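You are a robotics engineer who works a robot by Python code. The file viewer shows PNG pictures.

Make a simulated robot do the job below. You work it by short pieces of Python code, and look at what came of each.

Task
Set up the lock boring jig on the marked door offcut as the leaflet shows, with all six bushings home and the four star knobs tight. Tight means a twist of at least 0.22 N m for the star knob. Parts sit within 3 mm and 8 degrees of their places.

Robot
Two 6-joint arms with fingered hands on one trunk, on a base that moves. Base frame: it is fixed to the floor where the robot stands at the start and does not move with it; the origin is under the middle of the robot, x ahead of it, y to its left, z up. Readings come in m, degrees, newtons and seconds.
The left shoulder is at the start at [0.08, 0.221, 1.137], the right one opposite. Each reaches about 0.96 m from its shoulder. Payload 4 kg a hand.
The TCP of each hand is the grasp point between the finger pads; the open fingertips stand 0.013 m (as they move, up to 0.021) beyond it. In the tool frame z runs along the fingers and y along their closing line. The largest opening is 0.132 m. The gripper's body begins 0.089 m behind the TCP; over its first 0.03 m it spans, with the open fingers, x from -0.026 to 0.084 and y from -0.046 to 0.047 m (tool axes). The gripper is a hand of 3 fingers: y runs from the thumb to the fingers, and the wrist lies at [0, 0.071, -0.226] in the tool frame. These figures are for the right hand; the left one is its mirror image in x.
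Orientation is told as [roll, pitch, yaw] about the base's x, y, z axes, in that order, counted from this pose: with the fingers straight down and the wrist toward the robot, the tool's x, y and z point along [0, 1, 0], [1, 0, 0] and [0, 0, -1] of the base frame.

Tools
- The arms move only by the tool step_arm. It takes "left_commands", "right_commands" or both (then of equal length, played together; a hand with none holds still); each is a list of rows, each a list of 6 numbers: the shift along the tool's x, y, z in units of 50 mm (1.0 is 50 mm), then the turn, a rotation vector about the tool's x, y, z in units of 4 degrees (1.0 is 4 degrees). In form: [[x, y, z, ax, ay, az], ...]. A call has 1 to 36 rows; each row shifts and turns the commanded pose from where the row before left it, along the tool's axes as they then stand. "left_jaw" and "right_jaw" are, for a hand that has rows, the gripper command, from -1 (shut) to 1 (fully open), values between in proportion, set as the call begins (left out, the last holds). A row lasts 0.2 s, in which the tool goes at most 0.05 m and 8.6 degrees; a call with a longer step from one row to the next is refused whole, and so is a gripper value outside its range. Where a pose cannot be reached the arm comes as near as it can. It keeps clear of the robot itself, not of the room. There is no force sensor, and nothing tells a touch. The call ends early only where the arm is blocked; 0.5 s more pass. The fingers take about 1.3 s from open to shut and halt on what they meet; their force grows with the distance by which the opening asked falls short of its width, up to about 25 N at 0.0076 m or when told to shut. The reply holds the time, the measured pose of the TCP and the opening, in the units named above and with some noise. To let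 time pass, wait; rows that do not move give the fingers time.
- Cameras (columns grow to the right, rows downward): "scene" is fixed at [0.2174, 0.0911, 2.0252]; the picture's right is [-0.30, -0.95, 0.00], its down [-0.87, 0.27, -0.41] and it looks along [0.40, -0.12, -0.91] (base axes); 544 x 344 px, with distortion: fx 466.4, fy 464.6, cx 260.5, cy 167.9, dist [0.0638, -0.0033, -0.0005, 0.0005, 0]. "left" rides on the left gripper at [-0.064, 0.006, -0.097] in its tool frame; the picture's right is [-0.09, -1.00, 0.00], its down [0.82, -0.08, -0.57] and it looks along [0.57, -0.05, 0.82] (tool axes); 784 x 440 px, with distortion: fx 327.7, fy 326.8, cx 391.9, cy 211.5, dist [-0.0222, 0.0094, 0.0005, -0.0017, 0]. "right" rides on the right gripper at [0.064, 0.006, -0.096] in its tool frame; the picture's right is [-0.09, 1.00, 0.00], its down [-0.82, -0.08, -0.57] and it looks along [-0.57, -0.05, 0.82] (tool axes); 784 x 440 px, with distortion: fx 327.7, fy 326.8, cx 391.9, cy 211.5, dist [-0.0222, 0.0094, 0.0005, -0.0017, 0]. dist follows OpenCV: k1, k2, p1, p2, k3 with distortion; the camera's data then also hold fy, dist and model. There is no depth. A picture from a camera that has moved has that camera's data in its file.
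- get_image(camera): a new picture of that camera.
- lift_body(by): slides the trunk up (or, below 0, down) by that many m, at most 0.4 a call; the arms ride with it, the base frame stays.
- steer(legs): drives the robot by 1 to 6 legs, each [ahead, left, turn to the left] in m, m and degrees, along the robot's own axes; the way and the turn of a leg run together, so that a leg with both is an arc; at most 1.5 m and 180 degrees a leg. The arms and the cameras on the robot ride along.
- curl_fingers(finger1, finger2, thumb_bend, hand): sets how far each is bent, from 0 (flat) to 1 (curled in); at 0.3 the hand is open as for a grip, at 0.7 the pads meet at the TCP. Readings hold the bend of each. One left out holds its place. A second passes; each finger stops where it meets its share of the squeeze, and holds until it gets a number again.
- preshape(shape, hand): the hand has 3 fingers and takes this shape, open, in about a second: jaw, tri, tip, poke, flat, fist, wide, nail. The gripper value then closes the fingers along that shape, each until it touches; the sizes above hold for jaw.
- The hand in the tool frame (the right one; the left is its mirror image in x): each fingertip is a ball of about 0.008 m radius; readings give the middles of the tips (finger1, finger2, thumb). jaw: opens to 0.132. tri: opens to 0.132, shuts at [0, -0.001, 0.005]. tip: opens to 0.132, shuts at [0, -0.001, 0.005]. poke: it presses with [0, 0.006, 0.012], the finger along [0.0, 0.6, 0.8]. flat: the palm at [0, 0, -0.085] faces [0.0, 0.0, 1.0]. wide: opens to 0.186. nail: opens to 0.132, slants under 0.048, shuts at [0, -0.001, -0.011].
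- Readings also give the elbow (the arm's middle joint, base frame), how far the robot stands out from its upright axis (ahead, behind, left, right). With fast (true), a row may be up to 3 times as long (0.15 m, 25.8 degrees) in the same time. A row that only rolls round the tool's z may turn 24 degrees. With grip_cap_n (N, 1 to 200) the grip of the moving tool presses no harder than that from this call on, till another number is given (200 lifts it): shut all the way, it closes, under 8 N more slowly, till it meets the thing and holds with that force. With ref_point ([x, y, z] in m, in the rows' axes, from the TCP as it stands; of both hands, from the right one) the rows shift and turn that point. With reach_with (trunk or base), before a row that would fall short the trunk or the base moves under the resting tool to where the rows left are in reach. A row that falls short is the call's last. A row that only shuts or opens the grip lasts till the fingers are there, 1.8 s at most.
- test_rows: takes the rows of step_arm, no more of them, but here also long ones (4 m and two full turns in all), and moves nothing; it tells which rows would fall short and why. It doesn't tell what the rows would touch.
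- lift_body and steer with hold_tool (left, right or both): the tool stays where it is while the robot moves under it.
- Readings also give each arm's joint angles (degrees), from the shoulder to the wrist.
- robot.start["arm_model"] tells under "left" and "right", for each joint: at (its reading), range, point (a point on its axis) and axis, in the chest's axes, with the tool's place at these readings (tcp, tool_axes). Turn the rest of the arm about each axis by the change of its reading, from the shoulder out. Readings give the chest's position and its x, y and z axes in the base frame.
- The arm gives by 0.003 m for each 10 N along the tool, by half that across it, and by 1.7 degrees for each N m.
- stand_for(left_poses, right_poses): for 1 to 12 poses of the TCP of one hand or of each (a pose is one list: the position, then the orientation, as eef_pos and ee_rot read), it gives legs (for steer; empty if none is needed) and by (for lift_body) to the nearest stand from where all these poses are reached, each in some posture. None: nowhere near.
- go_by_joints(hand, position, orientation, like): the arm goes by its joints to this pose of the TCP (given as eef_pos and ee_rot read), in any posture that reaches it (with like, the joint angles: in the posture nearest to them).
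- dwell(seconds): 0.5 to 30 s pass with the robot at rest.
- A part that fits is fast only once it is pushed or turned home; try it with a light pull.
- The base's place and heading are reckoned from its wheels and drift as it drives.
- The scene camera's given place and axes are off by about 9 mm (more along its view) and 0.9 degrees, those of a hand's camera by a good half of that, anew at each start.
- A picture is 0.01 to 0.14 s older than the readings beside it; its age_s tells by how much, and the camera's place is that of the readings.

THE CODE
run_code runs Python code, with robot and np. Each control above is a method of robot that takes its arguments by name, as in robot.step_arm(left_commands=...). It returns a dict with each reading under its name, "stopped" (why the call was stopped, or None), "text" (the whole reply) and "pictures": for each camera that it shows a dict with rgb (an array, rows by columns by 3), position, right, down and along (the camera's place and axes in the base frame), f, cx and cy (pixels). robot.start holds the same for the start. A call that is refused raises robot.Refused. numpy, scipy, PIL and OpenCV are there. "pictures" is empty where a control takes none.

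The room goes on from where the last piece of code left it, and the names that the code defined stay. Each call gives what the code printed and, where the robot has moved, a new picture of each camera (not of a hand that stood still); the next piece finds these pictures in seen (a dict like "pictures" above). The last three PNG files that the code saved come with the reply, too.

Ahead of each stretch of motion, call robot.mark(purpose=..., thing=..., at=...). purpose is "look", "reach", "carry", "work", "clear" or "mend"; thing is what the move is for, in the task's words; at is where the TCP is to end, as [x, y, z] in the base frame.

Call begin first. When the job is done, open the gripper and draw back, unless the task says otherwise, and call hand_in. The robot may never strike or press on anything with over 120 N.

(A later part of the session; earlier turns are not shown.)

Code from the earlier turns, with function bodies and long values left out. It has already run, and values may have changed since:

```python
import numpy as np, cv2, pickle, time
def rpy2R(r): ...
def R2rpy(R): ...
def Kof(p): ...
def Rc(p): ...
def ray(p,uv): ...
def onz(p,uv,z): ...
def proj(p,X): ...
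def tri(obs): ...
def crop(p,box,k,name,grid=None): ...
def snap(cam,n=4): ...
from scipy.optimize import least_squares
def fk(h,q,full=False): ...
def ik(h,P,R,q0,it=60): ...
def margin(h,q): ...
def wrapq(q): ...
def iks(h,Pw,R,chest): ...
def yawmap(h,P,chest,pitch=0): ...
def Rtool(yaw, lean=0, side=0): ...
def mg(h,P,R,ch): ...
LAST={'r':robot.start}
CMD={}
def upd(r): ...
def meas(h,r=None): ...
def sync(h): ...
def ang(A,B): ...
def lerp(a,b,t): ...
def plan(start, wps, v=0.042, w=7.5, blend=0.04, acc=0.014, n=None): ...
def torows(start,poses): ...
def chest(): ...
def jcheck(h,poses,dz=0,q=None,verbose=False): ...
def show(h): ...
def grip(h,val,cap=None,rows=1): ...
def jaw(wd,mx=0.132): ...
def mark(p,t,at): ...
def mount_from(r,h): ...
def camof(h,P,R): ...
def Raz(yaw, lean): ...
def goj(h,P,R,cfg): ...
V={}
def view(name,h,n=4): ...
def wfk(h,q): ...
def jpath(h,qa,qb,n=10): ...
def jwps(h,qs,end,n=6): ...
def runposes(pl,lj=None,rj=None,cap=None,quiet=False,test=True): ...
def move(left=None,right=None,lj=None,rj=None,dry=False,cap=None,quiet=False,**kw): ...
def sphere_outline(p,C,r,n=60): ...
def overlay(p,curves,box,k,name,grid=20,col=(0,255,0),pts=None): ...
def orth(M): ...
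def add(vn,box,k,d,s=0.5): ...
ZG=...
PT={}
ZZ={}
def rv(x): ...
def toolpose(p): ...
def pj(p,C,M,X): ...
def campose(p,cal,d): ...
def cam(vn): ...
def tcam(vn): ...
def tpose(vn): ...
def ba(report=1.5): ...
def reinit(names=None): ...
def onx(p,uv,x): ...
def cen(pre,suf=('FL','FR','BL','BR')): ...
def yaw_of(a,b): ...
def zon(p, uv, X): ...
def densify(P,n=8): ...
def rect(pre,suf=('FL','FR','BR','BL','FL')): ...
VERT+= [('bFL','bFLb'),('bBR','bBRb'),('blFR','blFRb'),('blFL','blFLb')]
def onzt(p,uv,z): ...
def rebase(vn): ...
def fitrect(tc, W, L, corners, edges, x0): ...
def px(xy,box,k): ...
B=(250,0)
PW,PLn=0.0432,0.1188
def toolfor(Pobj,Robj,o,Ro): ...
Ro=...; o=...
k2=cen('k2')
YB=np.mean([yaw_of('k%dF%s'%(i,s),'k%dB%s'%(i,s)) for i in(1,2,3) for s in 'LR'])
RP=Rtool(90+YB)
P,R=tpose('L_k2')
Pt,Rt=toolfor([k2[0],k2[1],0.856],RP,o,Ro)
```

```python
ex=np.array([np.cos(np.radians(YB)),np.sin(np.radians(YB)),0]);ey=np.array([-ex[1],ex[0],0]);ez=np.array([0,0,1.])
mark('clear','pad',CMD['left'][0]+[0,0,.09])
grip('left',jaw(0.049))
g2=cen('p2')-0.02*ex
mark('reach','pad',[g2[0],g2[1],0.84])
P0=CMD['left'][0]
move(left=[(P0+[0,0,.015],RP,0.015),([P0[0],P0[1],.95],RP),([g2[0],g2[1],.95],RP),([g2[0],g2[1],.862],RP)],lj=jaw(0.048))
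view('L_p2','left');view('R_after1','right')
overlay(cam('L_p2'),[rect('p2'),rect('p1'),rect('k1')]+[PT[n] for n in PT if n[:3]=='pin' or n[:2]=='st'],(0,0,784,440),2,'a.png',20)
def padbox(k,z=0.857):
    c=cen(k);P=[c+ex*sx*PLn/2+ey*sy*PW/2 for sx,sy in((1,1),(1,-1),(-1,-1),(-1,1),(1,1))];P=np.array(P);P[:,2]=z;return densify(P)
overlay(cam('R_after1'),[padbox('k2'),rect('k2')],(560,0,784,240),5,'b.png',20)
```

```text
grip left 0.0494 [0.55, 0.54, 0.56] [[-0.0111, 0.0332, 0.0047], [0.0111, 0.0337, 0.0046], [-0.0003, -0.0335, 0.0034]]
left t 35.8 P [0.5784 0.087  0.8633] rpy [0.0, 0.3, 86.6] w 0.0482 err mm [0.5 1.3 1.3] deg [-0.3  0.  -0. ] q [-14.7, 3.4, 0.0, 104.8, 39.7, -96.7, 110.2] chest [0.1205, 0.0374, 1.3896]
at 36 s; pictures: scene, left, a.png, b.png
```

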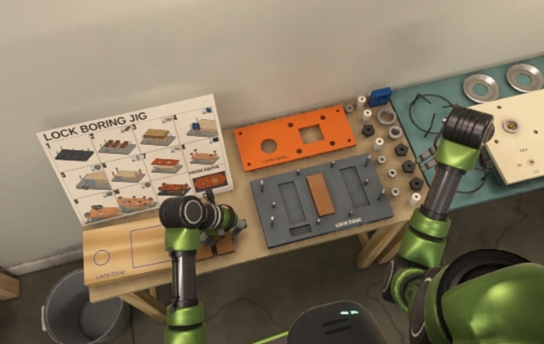

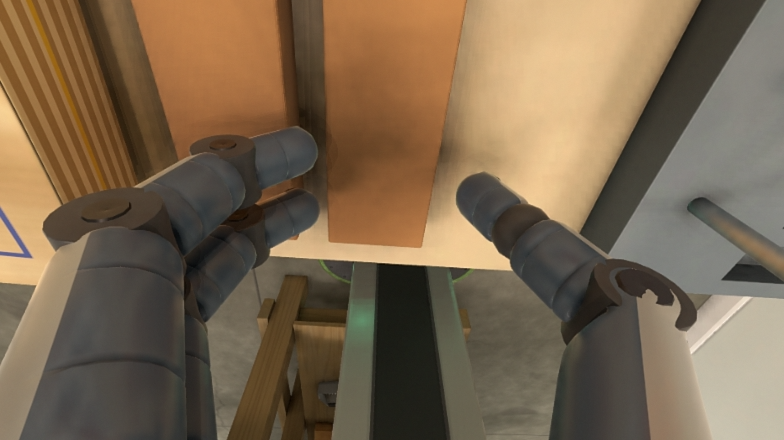

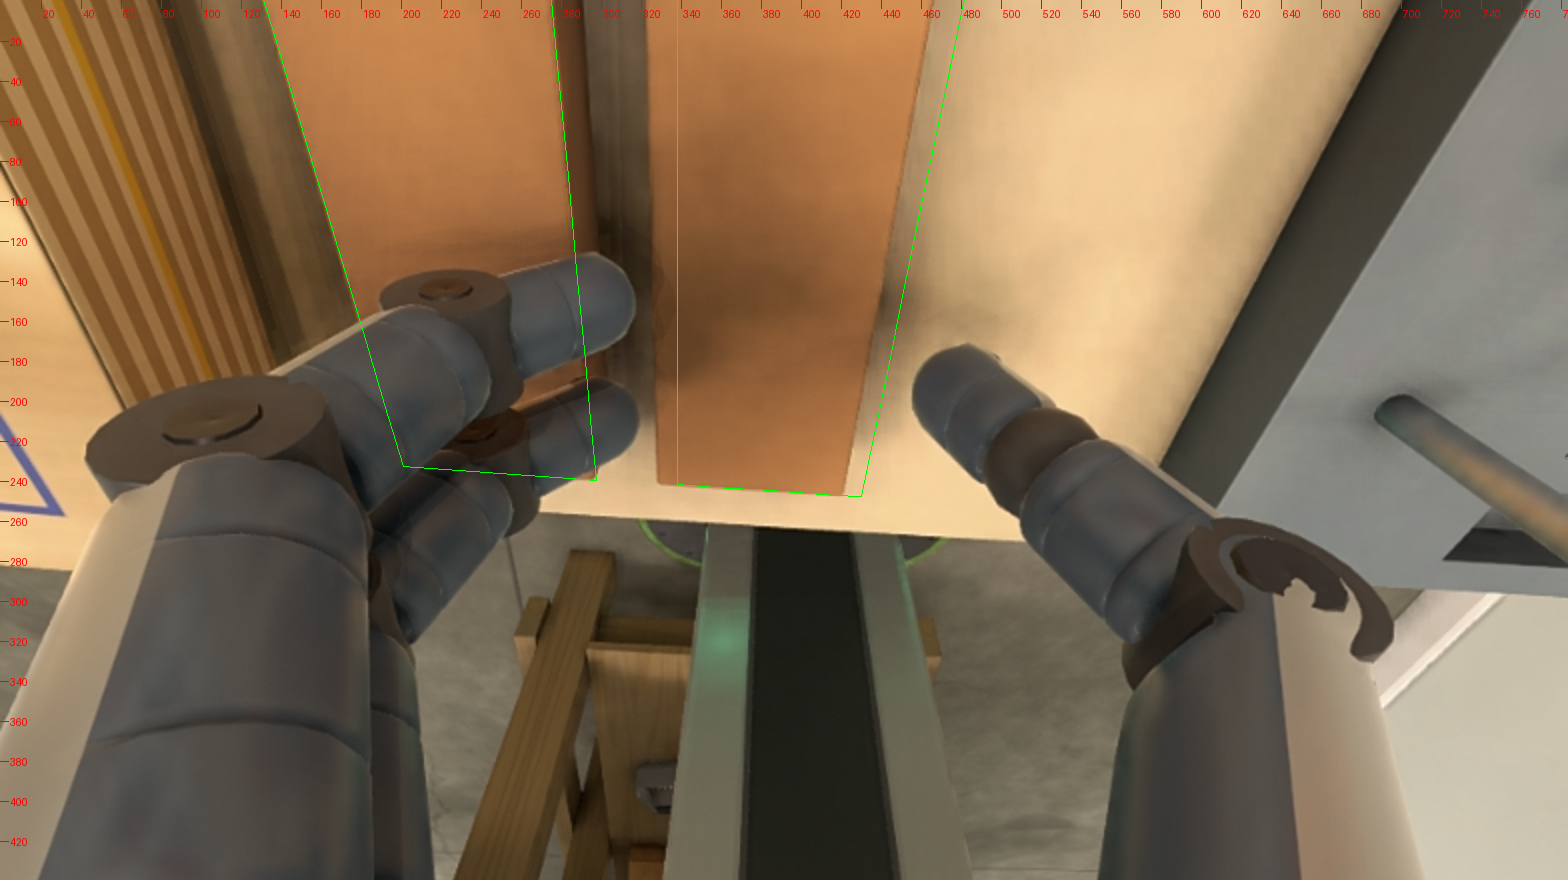

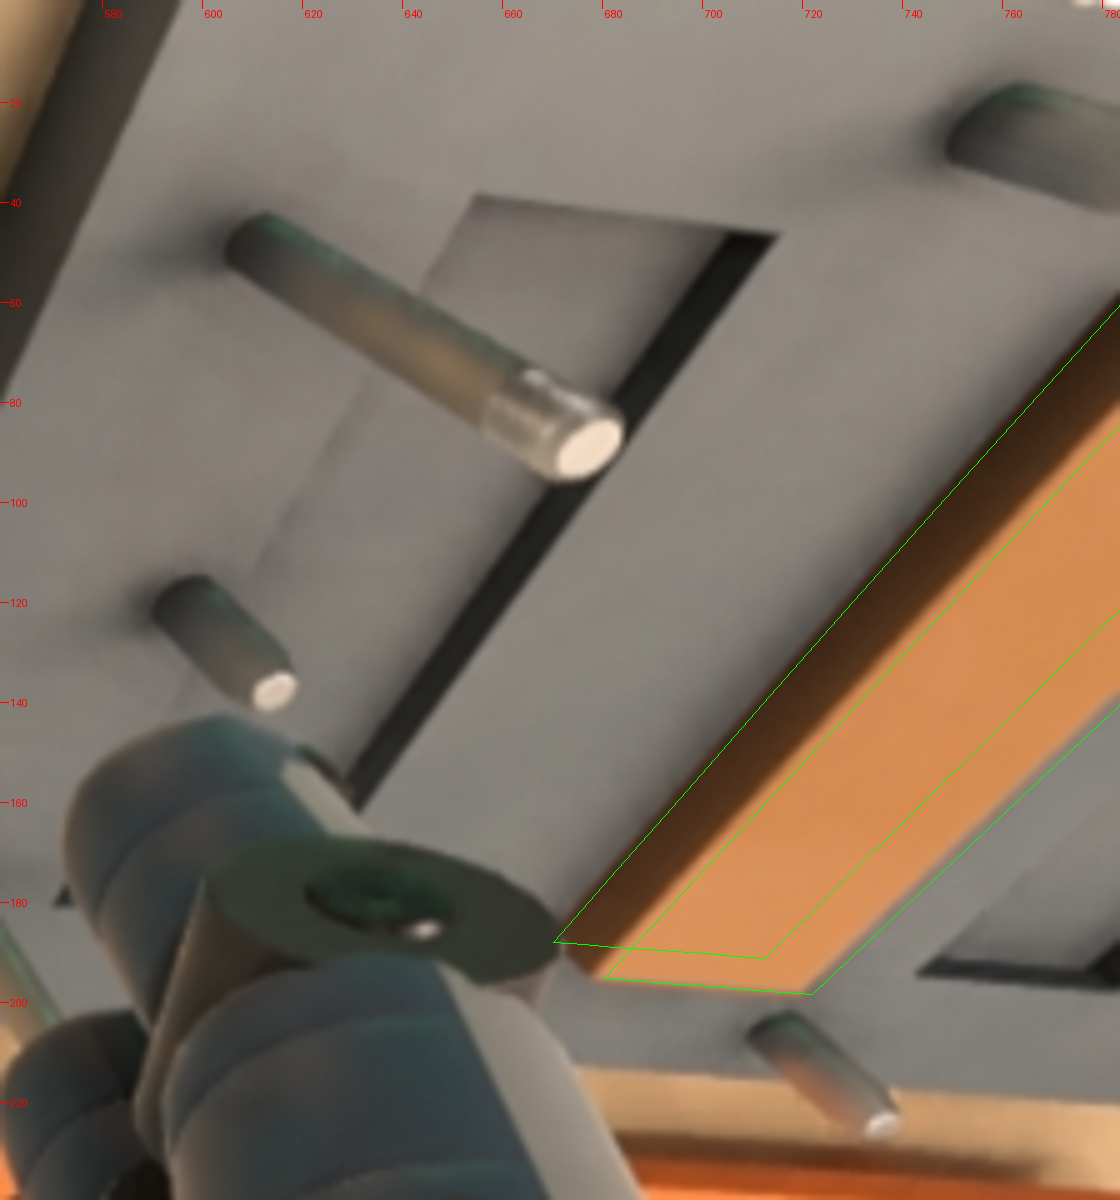

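```python
add('L_p2',(0,0),2,dict(p1FR=(596,479),dqFR=(58,512),sbFL=(1398,410),slFL=(1443,560)),0.8)
ba(1.5)
c_=cam('L_p2')
e=onz(c_,px([(552,5),(596,479),(647,5),(659,484),(932,5),(843,494)],(0,0),2),ZZ['pad']);print(e)
rebase('L_p2');P,R=CMD['left']
l=(e-P)@ey;print(l,(e-P)@ex)
e1=np.interp(0,((e-P)@ex)[[1,0]],l[[1,0]]);e2=np.interp(0,((e-P)@ex)[[3,2]],l[[3,2]]);print(e1,e2,LAST['r']['left_fingertips'])
yb=0.0325
A=P+ey*((e1+e2)/2-yb);A[2]=ZZ['pad']+.0047+.0045
Bq=P+ey*(e1-0.0128-yb);Bq[2]=ZZ['pad']+.0047-.005
print(A,Bq)
move(left=[(A,RP,0.008),(Bq,RP,0.003)],blend=0.001)
grip('left',-1,cap=12);show('left')
view('L_g2','left')
```

```text
cost 63.1 n 422
left [ 4.7 -1.1  1. ] [ 0.32 -0.72 -0.08] sd [0.5 0.5 0.6] [0.11 0.15 0.11]
right [3.6 4.5 4.6] [ 0.03 -0.24  0.22] sd [0.5 0.5 0.5] [0.09 0.12 0.1 ]
scene [-5.9  0.3 19. ] [ 0.48 -0.34 -0.67] sd [4.2 4.  2.7] [0.18 0.2  0.09]
  L_k2 [ 0.2 -0.2 -0.4] [ 0.07 -0.03 -0.04]
  L_p2 [-0.   0.   0.1] [-0.    0.02 -0.02]
  L_p3 [-0.1 -0.1 -0.1] [-0.   -0.    0.03]
  L_pads [-0.6 -0.4  0.2] [-0.14 -0.02 -0.03]
  L_up3 [ 0.3 -0.1 -0.2] [ 0.03 -0.03  0.06]
  R_base [-0.2  0.5 -0.3] [-0.   -0.01  0.02]
  R_parts [ 0.1 -0.   0.3] [-0.02 -0.03 -0.04]
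  S [-0. -0. -0.] [-0.  0.  0.]
  leaf [0.3 0.3 0.4] [ 0.07  0.04 -0.02]
{'base': 0.8451, 'bench': 0.822, 'pad': 0.84, 'pin': 0.8727, 'stud': 0.913, 'orange': 0.8427, 'door': 0.8681, 'bu': 0.8399, 'sp': 0.8678, 'kn': 0.8426, 'bl': 0.8851}
  res L_up3 k1FR [-2.4 -0.5]
  tip left [-1.4 -0.9]  tip left [-1.5  0.2]  tip left [-0.1  1.3]  tip right [ 0.3 -5. ]  tip right [-1.7  0.1]  tip right [-1.2  0.9]
[[0.6339 0.1229 0.84  ]
 [0.541  0.1282 0.84  ]
 [0.6343 0.1086 0.84  ]
 [0.5399 0.1138 0.84  ]
 [0.6358 0.0652 0.84  ]
 [0.5378 0.0708 0.84  ]]
[ 0.0387  0.0385  0.0244  0.0241 -0.0188 -0.019 ] [ 0.0531 -0.04    0.0543 -0.0403  0.0584 -0.0398]
0.038588325985889946 0.02421936475457501 [[-0.0124, 0.0322, 0.0047], [0.0127, 0.0323, 0.004], [-0.0003, -0.0335, 0.0034]]
[0.5786 0.0863 0.8492] [0.5782 0.0807 0.8397]
left t 37.4 P [0.5791 0.0791 0.8397] rpy [-0.2, -0.3, 86.5] w 0.0483 err mm [ 0.9 -1.6 -0. ] deg [ 0.3 -0.2 -0.1] q [-16.1, 3.2, 0.0, 101.4, 38.6, -93.3, 108.8] chest [0.1204, 0.0372, 1.3896]
grip left 0.0406 [0.57, 0.58, 0.58] [[-0.0119, 0.0294, 0.0052], [0.0122, 0.0282, 0.0052], [0.0005, -0.0272, 0.0037]]
left t 38.4 P [0.5802 0.0793 0.8415] rpy [-0.2, -0.3, 86.5] w 0.0406 err mm [ 2.  -1.4  1.8] deg [ 0.3 -0.2 -0.1] q [-16.1, 3.2, 0.0, 101.3, 38.6, -93.1, 108.7] chest [0.1205, 0.0372, 1.3896]
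at 38 s; pictures: scene, left
```

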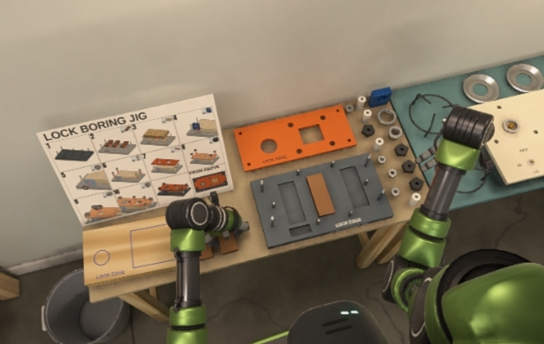

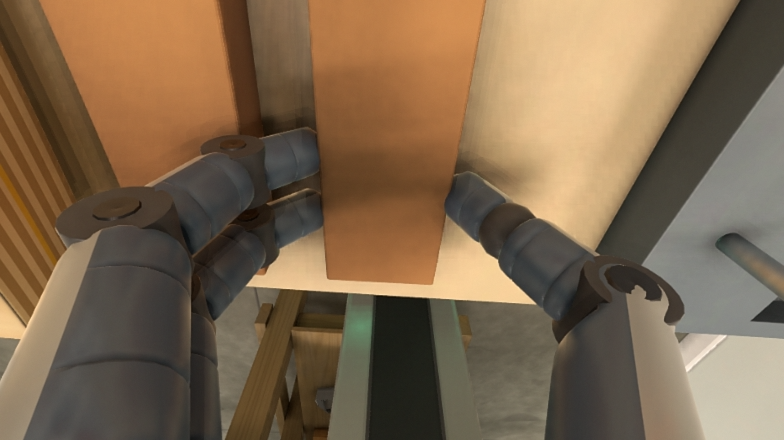

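```python
k3=cen('k3')
g=k3-0.0195*ex
P0=CMD['left'][0]
mark('carry','pad',[g[0],g[1],0.857])
move(left=[([P0[0],P0[1],.865],RP,0.012),([P0[0],P0[1],.955],RP),([g[0],g[1],.955],RP),([g[0],g[1],.873],RP,0.02)],blend=0.03)
view('L_k3','left');view('R_k3','right')
overlay(cam('L_k3'),[rect('k2'),rect('k3')]+[PT[n] for n in PT if n[:3]=='pin' or n[:2]=='st'],(0,0,784,440),2,'a.png',20)
crop(V['R_k3'],(560,0,784,240),5,'b.png',20)
```

```text
left t 42.4 P [ 0.5842 -0.2962  0.8726] rpy [-0.1, -0.3, 86.5] w 0.0409 err mm [-0.9 -0.8 -0.4] deg [ 0.3 -0.1 -0.1] q [-51.3, 42.3, 0.0, 47.8, 29.1, -61.7, 130.2] chest [0.1207, 0.0365, 1.3904]
at 42 s; pictures: scene, left, a.png, b.png
```

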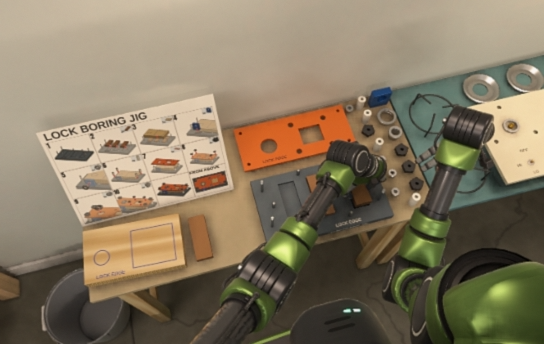

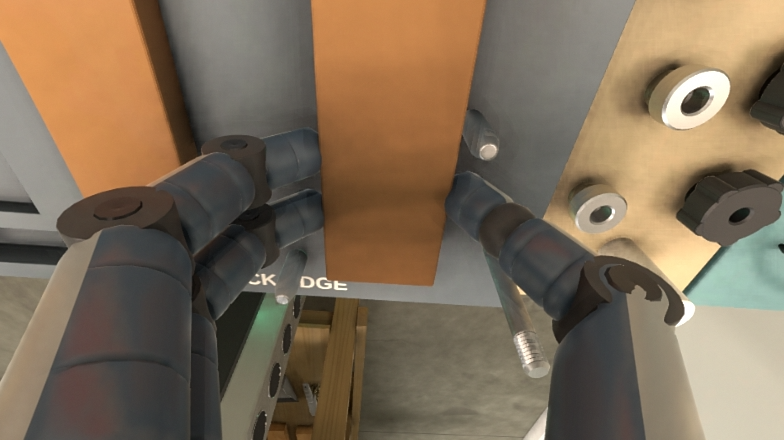

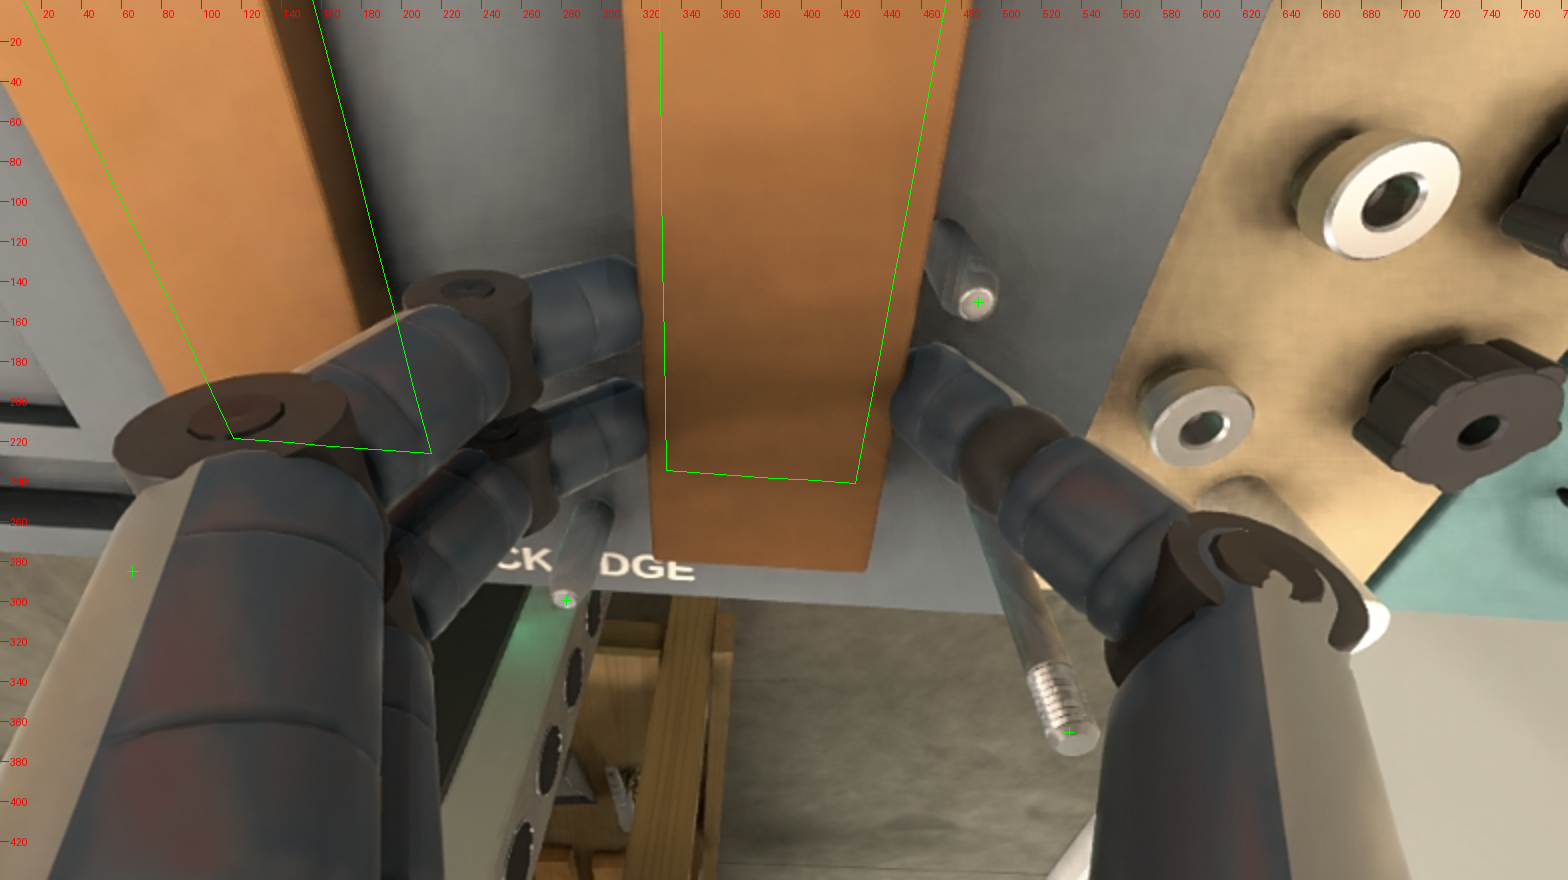

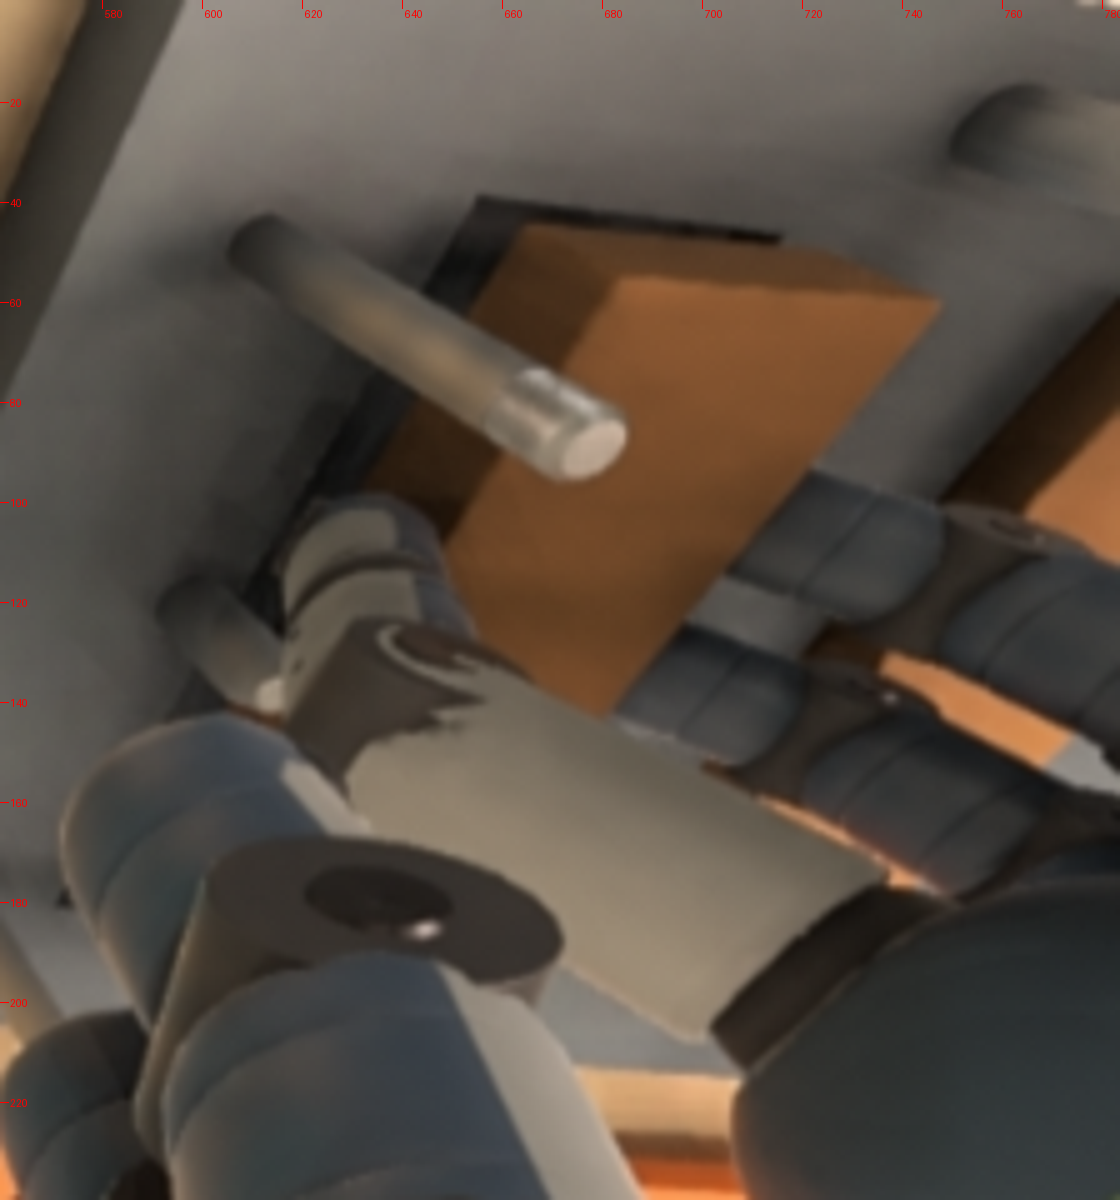

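```python
add('L_k3',(0,0),2,dict(pinR=(976,303),pinFR=(564,599),stFR=(1073,736),bu2=(1393,200),bu1=(1203,428),kn1=(1479,431)),0.7)
add('R_k3',(560,0),5,dict(stFR=(594,447),k3FR=(476,196),k3FL=(781,235),sbFR=(260,243)),0.5)
ba(1.5)
o,Ro=fitrect(tcam('L_k3'),PW,PLn,{(1,1):px((654,559),(0,0),2),(1,-1):px((865,572),(0,0),2)},[((1,1),px((623,30),(0,0),2)),((1,-1),px((966,30),(0,0),2))],np.zeros(6))
k3=cen('k3');P,R=tpose('L_k3');print('pad now',P+R@o,R2rpy(R@Ro),'pocket',k3,yaw_of('k3FL','k3BL'),yaw_of('k3FR','k3BR'))
for a,b,n in (((654,559),(942,300),'k3FL'),((865,572),(620,277),'k3FR')):
    X,e=tri([(cam('L_k3'),px(a,(0,0),2)),(cam('R_k3'),px(b,(560,0),5))]);print(X,e,(X-PT[n])@ex,(X-PT[n])@ey)
```

```text
cost 67.8 n 442
left [ 4.7 -1.1  1. ] [ 0.3  -0.71 -0.11] sd [0.5 0.4 0.6] [0.1  0.14 0.09]
right [3.6 4.3 4.6] [-0.01 -0.25  0.16] sd [0.5 0.5 0.5] [0.09 0.11 0.09]
scene [-6.5 -0.4 19.3] [ 0.5  -0.36 -0.62] sd [4.2 3.9 2.6] [0.17 0.2  0.09]
  L_k2 [ 0.3 -0.2 -0.4] [ 0.07 -0.05 -0.05]
  L_k3 [-0.  -0.3 -0.2] [-0.01  0.01  0.  ]
  L_p2 [-0.   0.1  0.2] [ 0.    0.02 -0.01]
  L_p3 [-0.1 -0.1 -0.1] [-0.   -0.    0.03]
  L_pads [-0.7 -0.3  0.3] [-0.13 -0.02 -0.03]
  L_up3 [ 0.3 -0.1 -0.2] [ 0.03 -0.03  0.07]
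  R_base [-0.1  0.4 -0.3] [-0.03 -0.02  0.  ]
  R_k3 [-0.3  0.4  0.1] [0.08 0.04 0.06]
  R_parts [ 0.2 -0.2  0.1] [-0.05 -0.07 -0.07]
  S [-0. -0.  0.] [-0.  0.  0.]
  leaf [0.3 0.3 0.5] [ 0.06  0.05 -0.03]
{'base': 0.8451, 'bench': 0.822, 'pad': 0.8401, 'pin': 0.8727, 'stud': 0.9132, 'orange': 0.8427, 'door': 0.8682, 'bu': 0.8397, 'sp': 0.8678, 'kn': 0.8425, 'bl': 0.885}
  res L_up3 k1FR [-2.4 -0.5]
  tip left [-1.5 -0.9]  tip left [-1.6  0.2]  tip left [-0.3  1.5]  tip right [ 0.1 -4.9]  tip right [-1.9  0.2]  tip right [-1.3  0.8]
fit [-19.    1.6  -0.9] [ 1.2  0.8 -1.5] res [ 0.1  0.2 -0.1 -0.3 -0.1  0.1  0.6  0.4]
pad now [ 0.6033 -0.2961  0.8729] [ 0.834   0.9079 88.0456] pocket [ 0.6047 -0.2967  0.8451] -3.186137866910774 -2.9698425610133863
[ 0.545  -0.2725  0.8736] [array([ 0.1, -0.1]), array([ 0.1, -0. ])] -0.00028555265423538647 -0.0019619636304391568
[ 0.5438 -0.3158  0.8745] [array([ 0.5, -0.5]), array([ 0.6, -0.2])] 0.001062323225739132 0.0005676729669225683
at 42 s; pictures: none, as the robot has not moved
```

```python
rebase('L_k3')
Pt,Rt=toolfor([k3[0],k3[1],0.8562],Rtool(90-3.3),o,Ro)
move(left=[(Pt+[0,0,.011],Rt,0.005),(Pt,Rt,0.004)],blend=0.002)
view('L_k3in','left');view('R_k3in','right')
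overlay(cam('R_k3in'),[padbox('k3',0.856),rect('k3')],(560,0,784,240),5,'b.png',20)
```

```text
left t 43.8 P [ 0.5846 -0.2964  0.8579] rpy [-0.8, -0.6, 85.1] w 0.0407 err mm [-1.1  0.2  2.9] deg [-0.6  0.1 -0.1] q [-51.4, 43.3, 0.0, 43.3, 29.9, -59.1, 127.1] chest [0.1197, 0.0375, 1.3906]
at 44 s; pictures: scene, left, b.png
```

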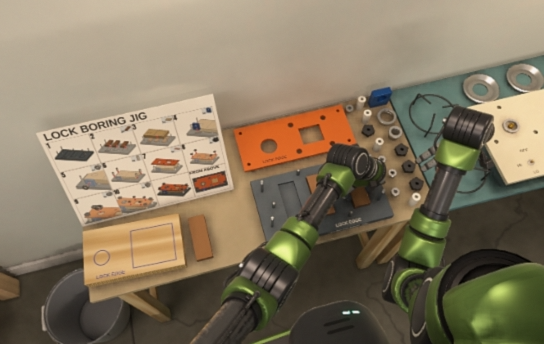

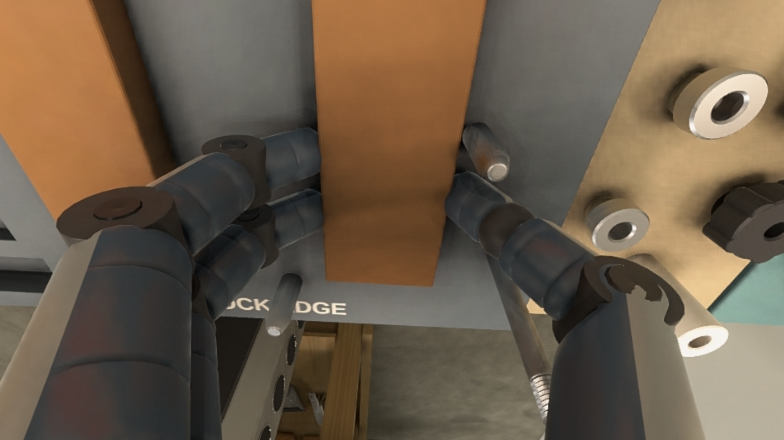

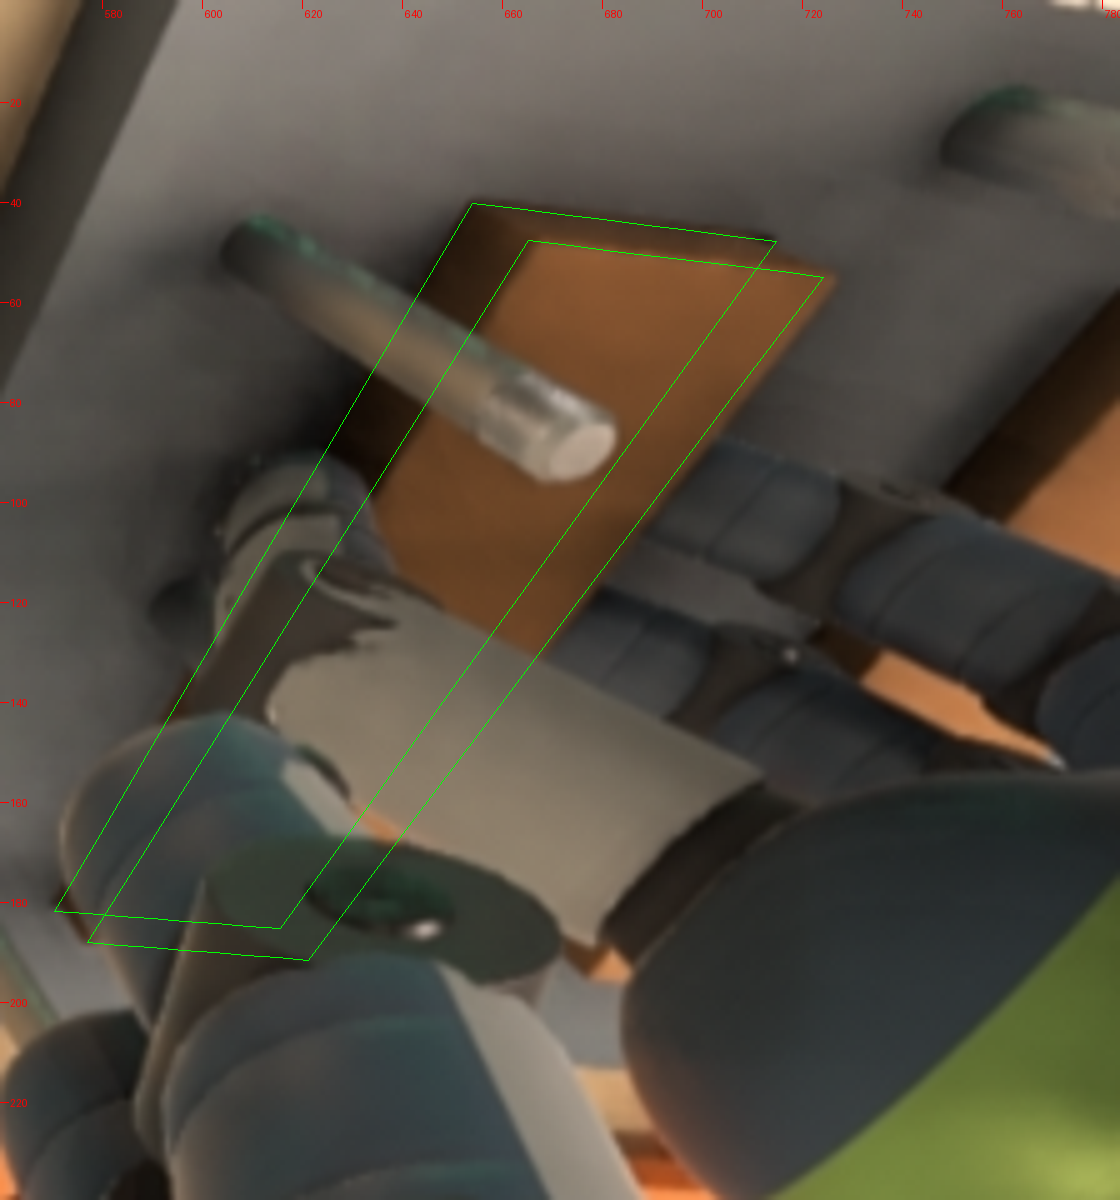

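```python
mark('clear','pad',CMD['left'][0]+[0,0,.09])
grip('left',jaw(0.049))
g1=cen('p1')-0.025*ey
mark('reach','pad',[g1[0],g1[1],0.84])
P0=CMD['left'][0]
pl=plan(CMD['left'],[(P0+[0,0,.015],CMD['left'][1],0.015),([P0[0],P0[1],.95],RP),([g1[0],g1[1],.95],RP),([g1[0],g1[1],.885],RP)])
k=next(i for i,x in enumerate(pl) if x[0][2]>0.93)
print(len(pl),k)
runposes({'left':pl[:k+1]},quiet=True);runposes({'left':pl[k+1:]},lj=jaw(0.095))
view('L_p1','left');view('R_after2','right')
print(LAST['r']['left_fingertips'])
overlay(cam('L_p1'),[rect('p1'),rect('d')]+[PT[n] for n in PT if n[:2]=='dq'],(0,0,784,440),2,'a.png',20)
overlay(cam('R_after2'),[padbox('k3',0.856),padbox('k2',0.856)],(560,0,784,240),5,'b.png',20)
```

```text
grip left 0.0487 [0.55, 0.55, 0.56] [[-0.0117, 0.0326, 0.0052], [0.0124, 0.0334, 0.0058], [0.0, -0.0301, 0.0031]]
16 3
left t 49.4 P [0.6006 0.1205 0.8831] rpy [0.1, 0.2, 86.4] w 0.0942 err mm [ 0.6 -0.8 -1.9] deg [-0.2  0.1 -0.2] q [-9.4, 6.2, 0.0, 105.0, 41.2, -102.3, 108.3] chest [0.1205, 0.0377, 1.3892]
[[-0.0124, 0.055, 0.0051], [0.0122, 0.0555, 0.0048], [0.0005, -0.0572, 0.0043]]
at 49 s; pictures: scene, left, a.png, b.png
```

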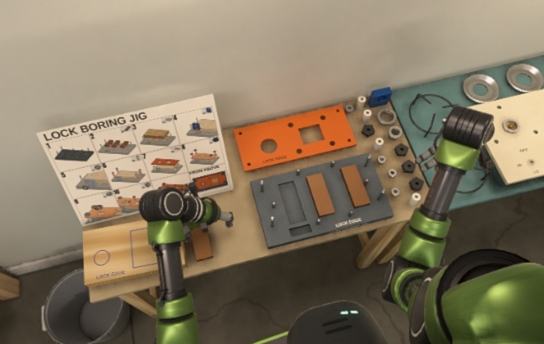

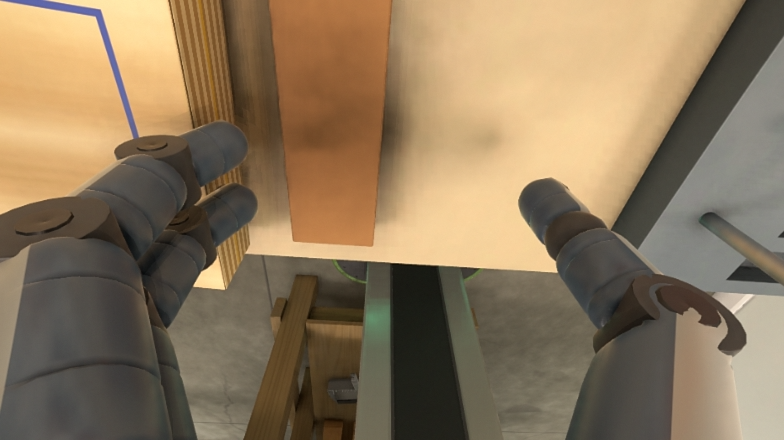

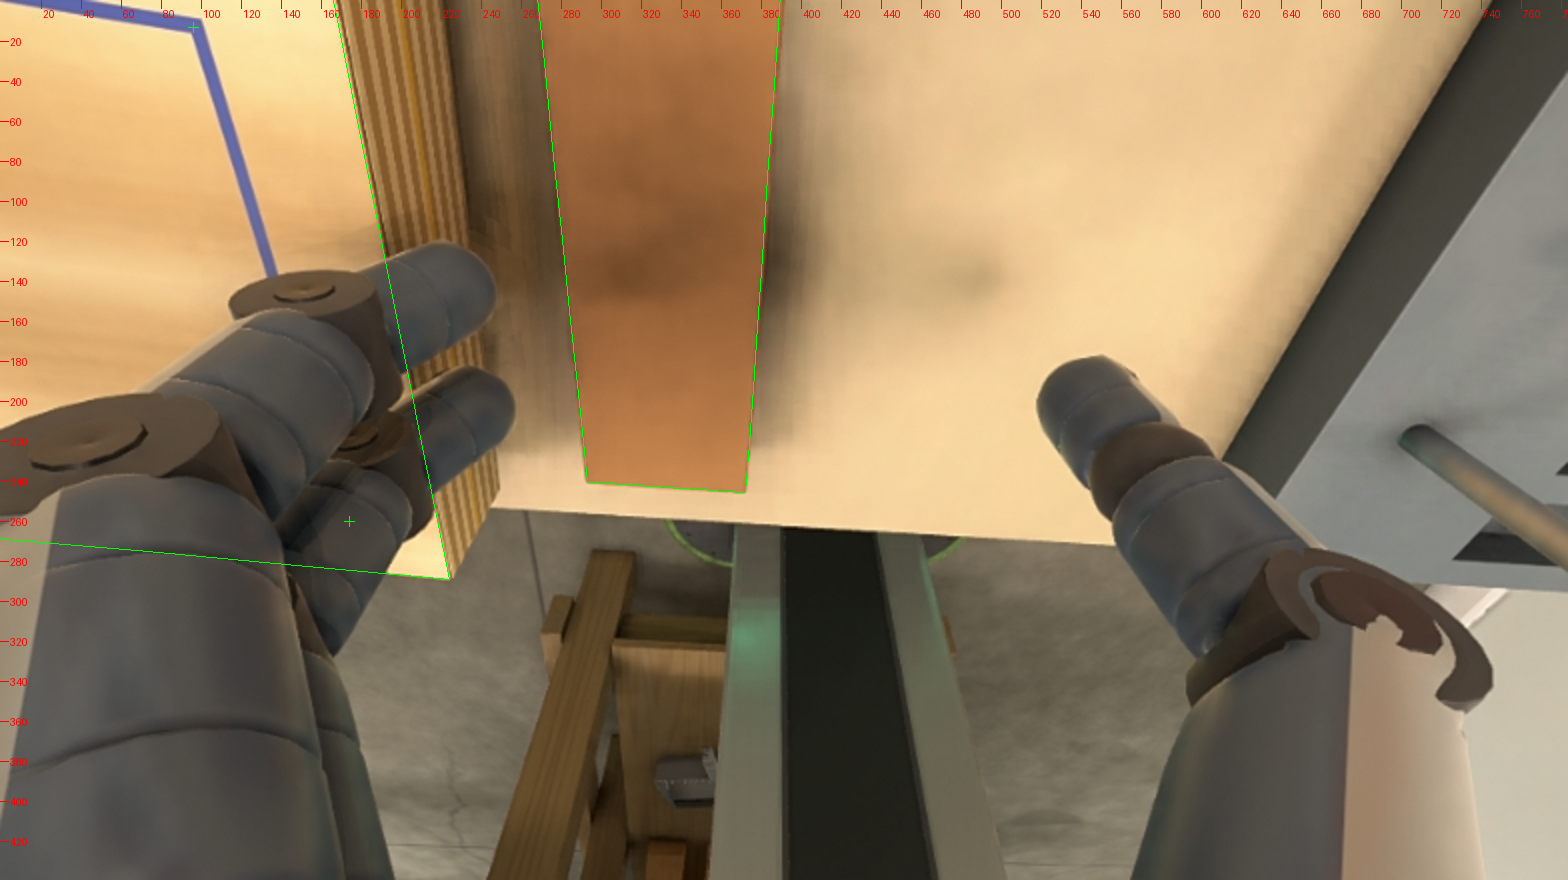

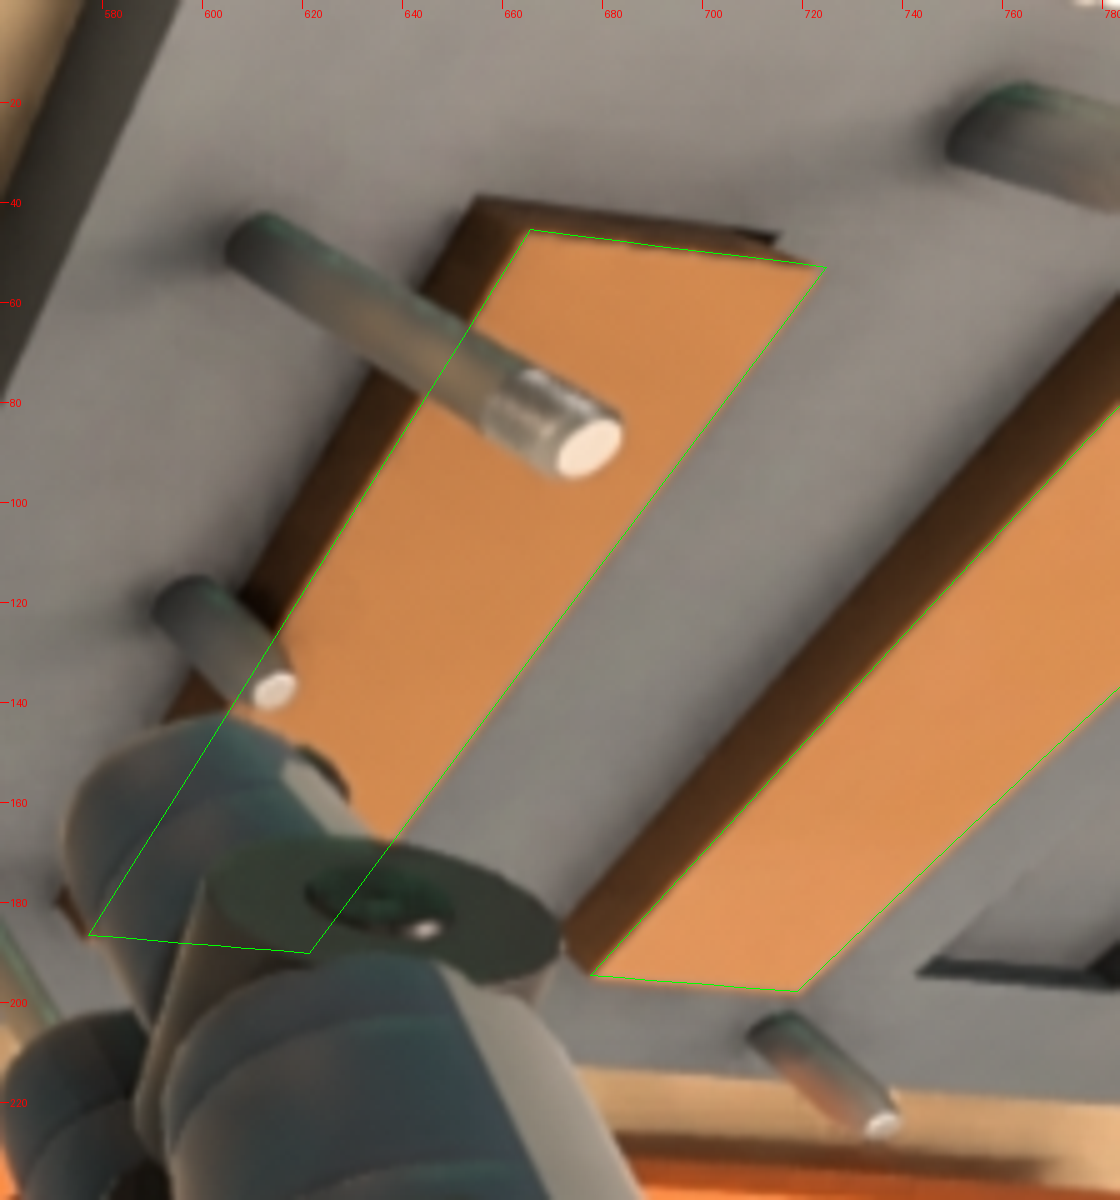

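```python
add('L_p1',(0,0),2,dict(p1FL=(586,482),p1FR=(746,493),dFR=(451,579),dFRb=(499,490),dqBR=(198,27),sbFL=(1418,438),slFL=(1452,560)),0.7)
VERT.append(('dFR','dFRb'))
ba(1.5)
print('joints',onx(tcam('L_p1'),px([(304,291),(88,445)],(0,0),2),-0.023))
rebase('L_p1');P,R=CMD['left'];p1=cen('p1')
print('door',[((PT[n]-p1)@ex,(PT[n]-p1)@ey) for n in('dFR','dBR')],'tcp',(P-p1)@ex,(P-p1)@ey)
g=p1-0.0237*ey;g[2]=ZZ['pad']+0.0005
move(left=[(g+[0,0,.025],RP,0.012),(g,RP,0.008)],blend=0.003)
grip('left',-1,cap=12);show('left');view('L_g1','left')
```

```text
cost 114.9 n 457
left [ 4.7 -1.1  1. ] [ 0.35 -0.75 -0.1 ] sd [0.5 0.4 0.6] [0.09 0.13 0.09]
right [3.6 4.5 4.6] [ 0.03 -0.26  0.15] sd [0.5 0.5 0.5] [0.09 0.11 0.09]
scene [-7. -1. 20.] [ 0.53 -0.37 -0.59] sd [4.2 3.9 2.6] [0.17 0.2  0.08]
  L_k2 [ 0.2 -0.1 -0.3] [ 0.1  -0.03 -0.02]
  L_k3 [-0.  -0.3 -0.1] [-0.    0.03  0.01]
  L_p1 [ 0.1  0.1 -0.2] [-0.01 -0.07 -0.02]
  L_p2 [ 0.  -0.   0.1] [-0.04  0.01 -0.03]
  L_p3 [-0.1 -0.3 -0.1] [-0.01  0.01  0.02]
  L_pads [-0.6 -0.3  0.4] [-0.11  0.   -0.02]
  L_up3 [ 0.2 -0.1 -0.2] [ 0.03 -0.02  0.06]
  R_base [-0.1  0.5 -0.2] [-0.04 -0.02 -0.01]
  R_k3 [-0.3  0.5  0.1] [0.1  0.04 0.05]
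  R_parts [ 0.2 -0.2  0.3] [-0.02 -0.1  -0.06]
  S [-0. -0. -0.] [-0. -0. -0.]
  leaf [0.3 0.3 0.3] [ 0.02  0.04 -0.01]
{'base': 0.8452, 'bench': 0.8227, 'pad': 0.84, 'pin': 0.8728, 'stud': 0.9133, 'orange': 0.8429, 'door': 0.867, 'bu': 0.8399, 'sp': 0.8681, 'kn': 0.8427, 'bl': 0.8855}
  res L_up3 k1FR [-2.4 -0.5]
  res L_p1 dFRb [  5.1 -10.4]
  tip left [-1.7 -0.9]  tip left [-1.8  0.3]  tip left [-0.5  1.4]  tip right [-0.  -4.8]  tip right [-2.   0.3]  tip right [-1.4  0.7]
joints [[-0.023   0.0593 -0.0216]
 [-0.023   0.058  -0.053 ]]
door [(np.float64(-0.07013497863385937), np.float64(0.04944856396877349)), (np.float64(0.06886122614294159), np.float64(0.0412817185523074))] tcp -0.00026387264434803685 -0.025328718182556626
left t 50.9 P [0.6013 0.1215 0.8419] rpy [0.0, 0.0, 86.4] w 0.0942 err mm [ 1.1 -1.1  1.4] deg [ 0.   0.  -0.2] q [-9.3, 5.1, 0.0, 99.2, 40.2, -97.3, 103.5] chest [0.1205, 0.0374, 1.3892]
grip left 0.04 [0.58, 0.58, 0.58] [[-0.012, 0.0292, 0.0051], [0.0123, 0.0282, 0.0041], [-0.0005, -0.0279, 0.0041]]
left t 53.8 P [0.6013 0.1219 0.8418] rpy [0.0, 0.2, 86.3] w 0.04 err mm [ 1.1 -0.7  1.3] deg [-0.2  0.  -0.3] q [-9.1, 5.1, 0.0, 99.2, 40.4, -97.3, 103.5] chest [0.1205, 0.0377, 1.3892]
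at 54 s; pictures: scene, left
```

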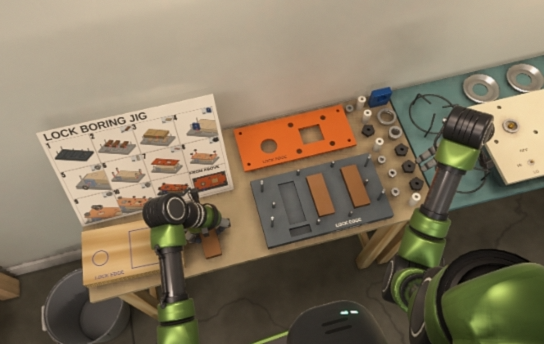

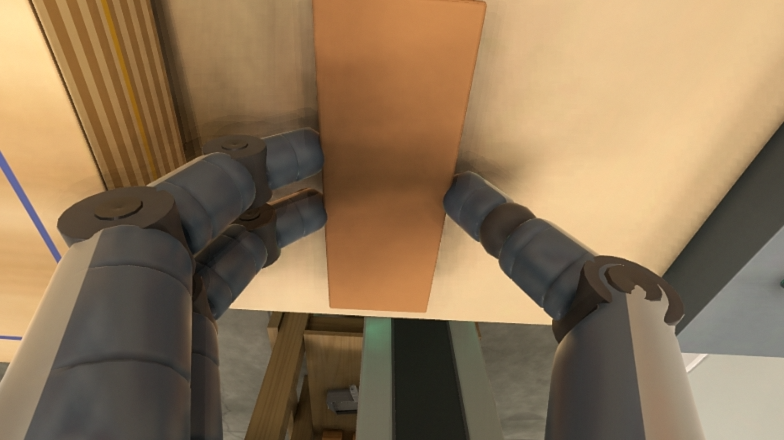

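```python
ZG['bench']=lambda n:(n[-1]=='b' and n[0] in 'bp')
k1=cen('k1');P0=CMD['left'][0]
mark('carry','pad',[k1[0],k1[1],0.857])
move(left=[([P0[0],P0[1],.865],RP,0.012),([P0[0],P0[1],.955],RP),([k1[0],k1[1],.955],RP),([k1[0],k1[1],.876],RP,0.02)],blend=0.03)
view('L_k1','left')
overlay(cam('L_k1'),[rect('k1'),rect('sl'),padbox('k2',0.856)]+[PT[n] for n in PT if n[:3]=='pin' or n[:2]=='st'],(0,0,784,440),2,'a.png',20)
```

```text
left t 57.2 P [ 0.6157 -0.1178  0.8785] rpy [0.1, 0.2, 86.3] w 0.04 err mm [ 0.2 -0.8  2.5] deg [-0.2  0.1 -0.3] q [-35.9, 22.5, 0.0, 81.8, 33.5, -81.4, 124.1] chest [0.1206, 0.0381, 1.3905]
at 57 s; pictures: scene, left, a.png
```

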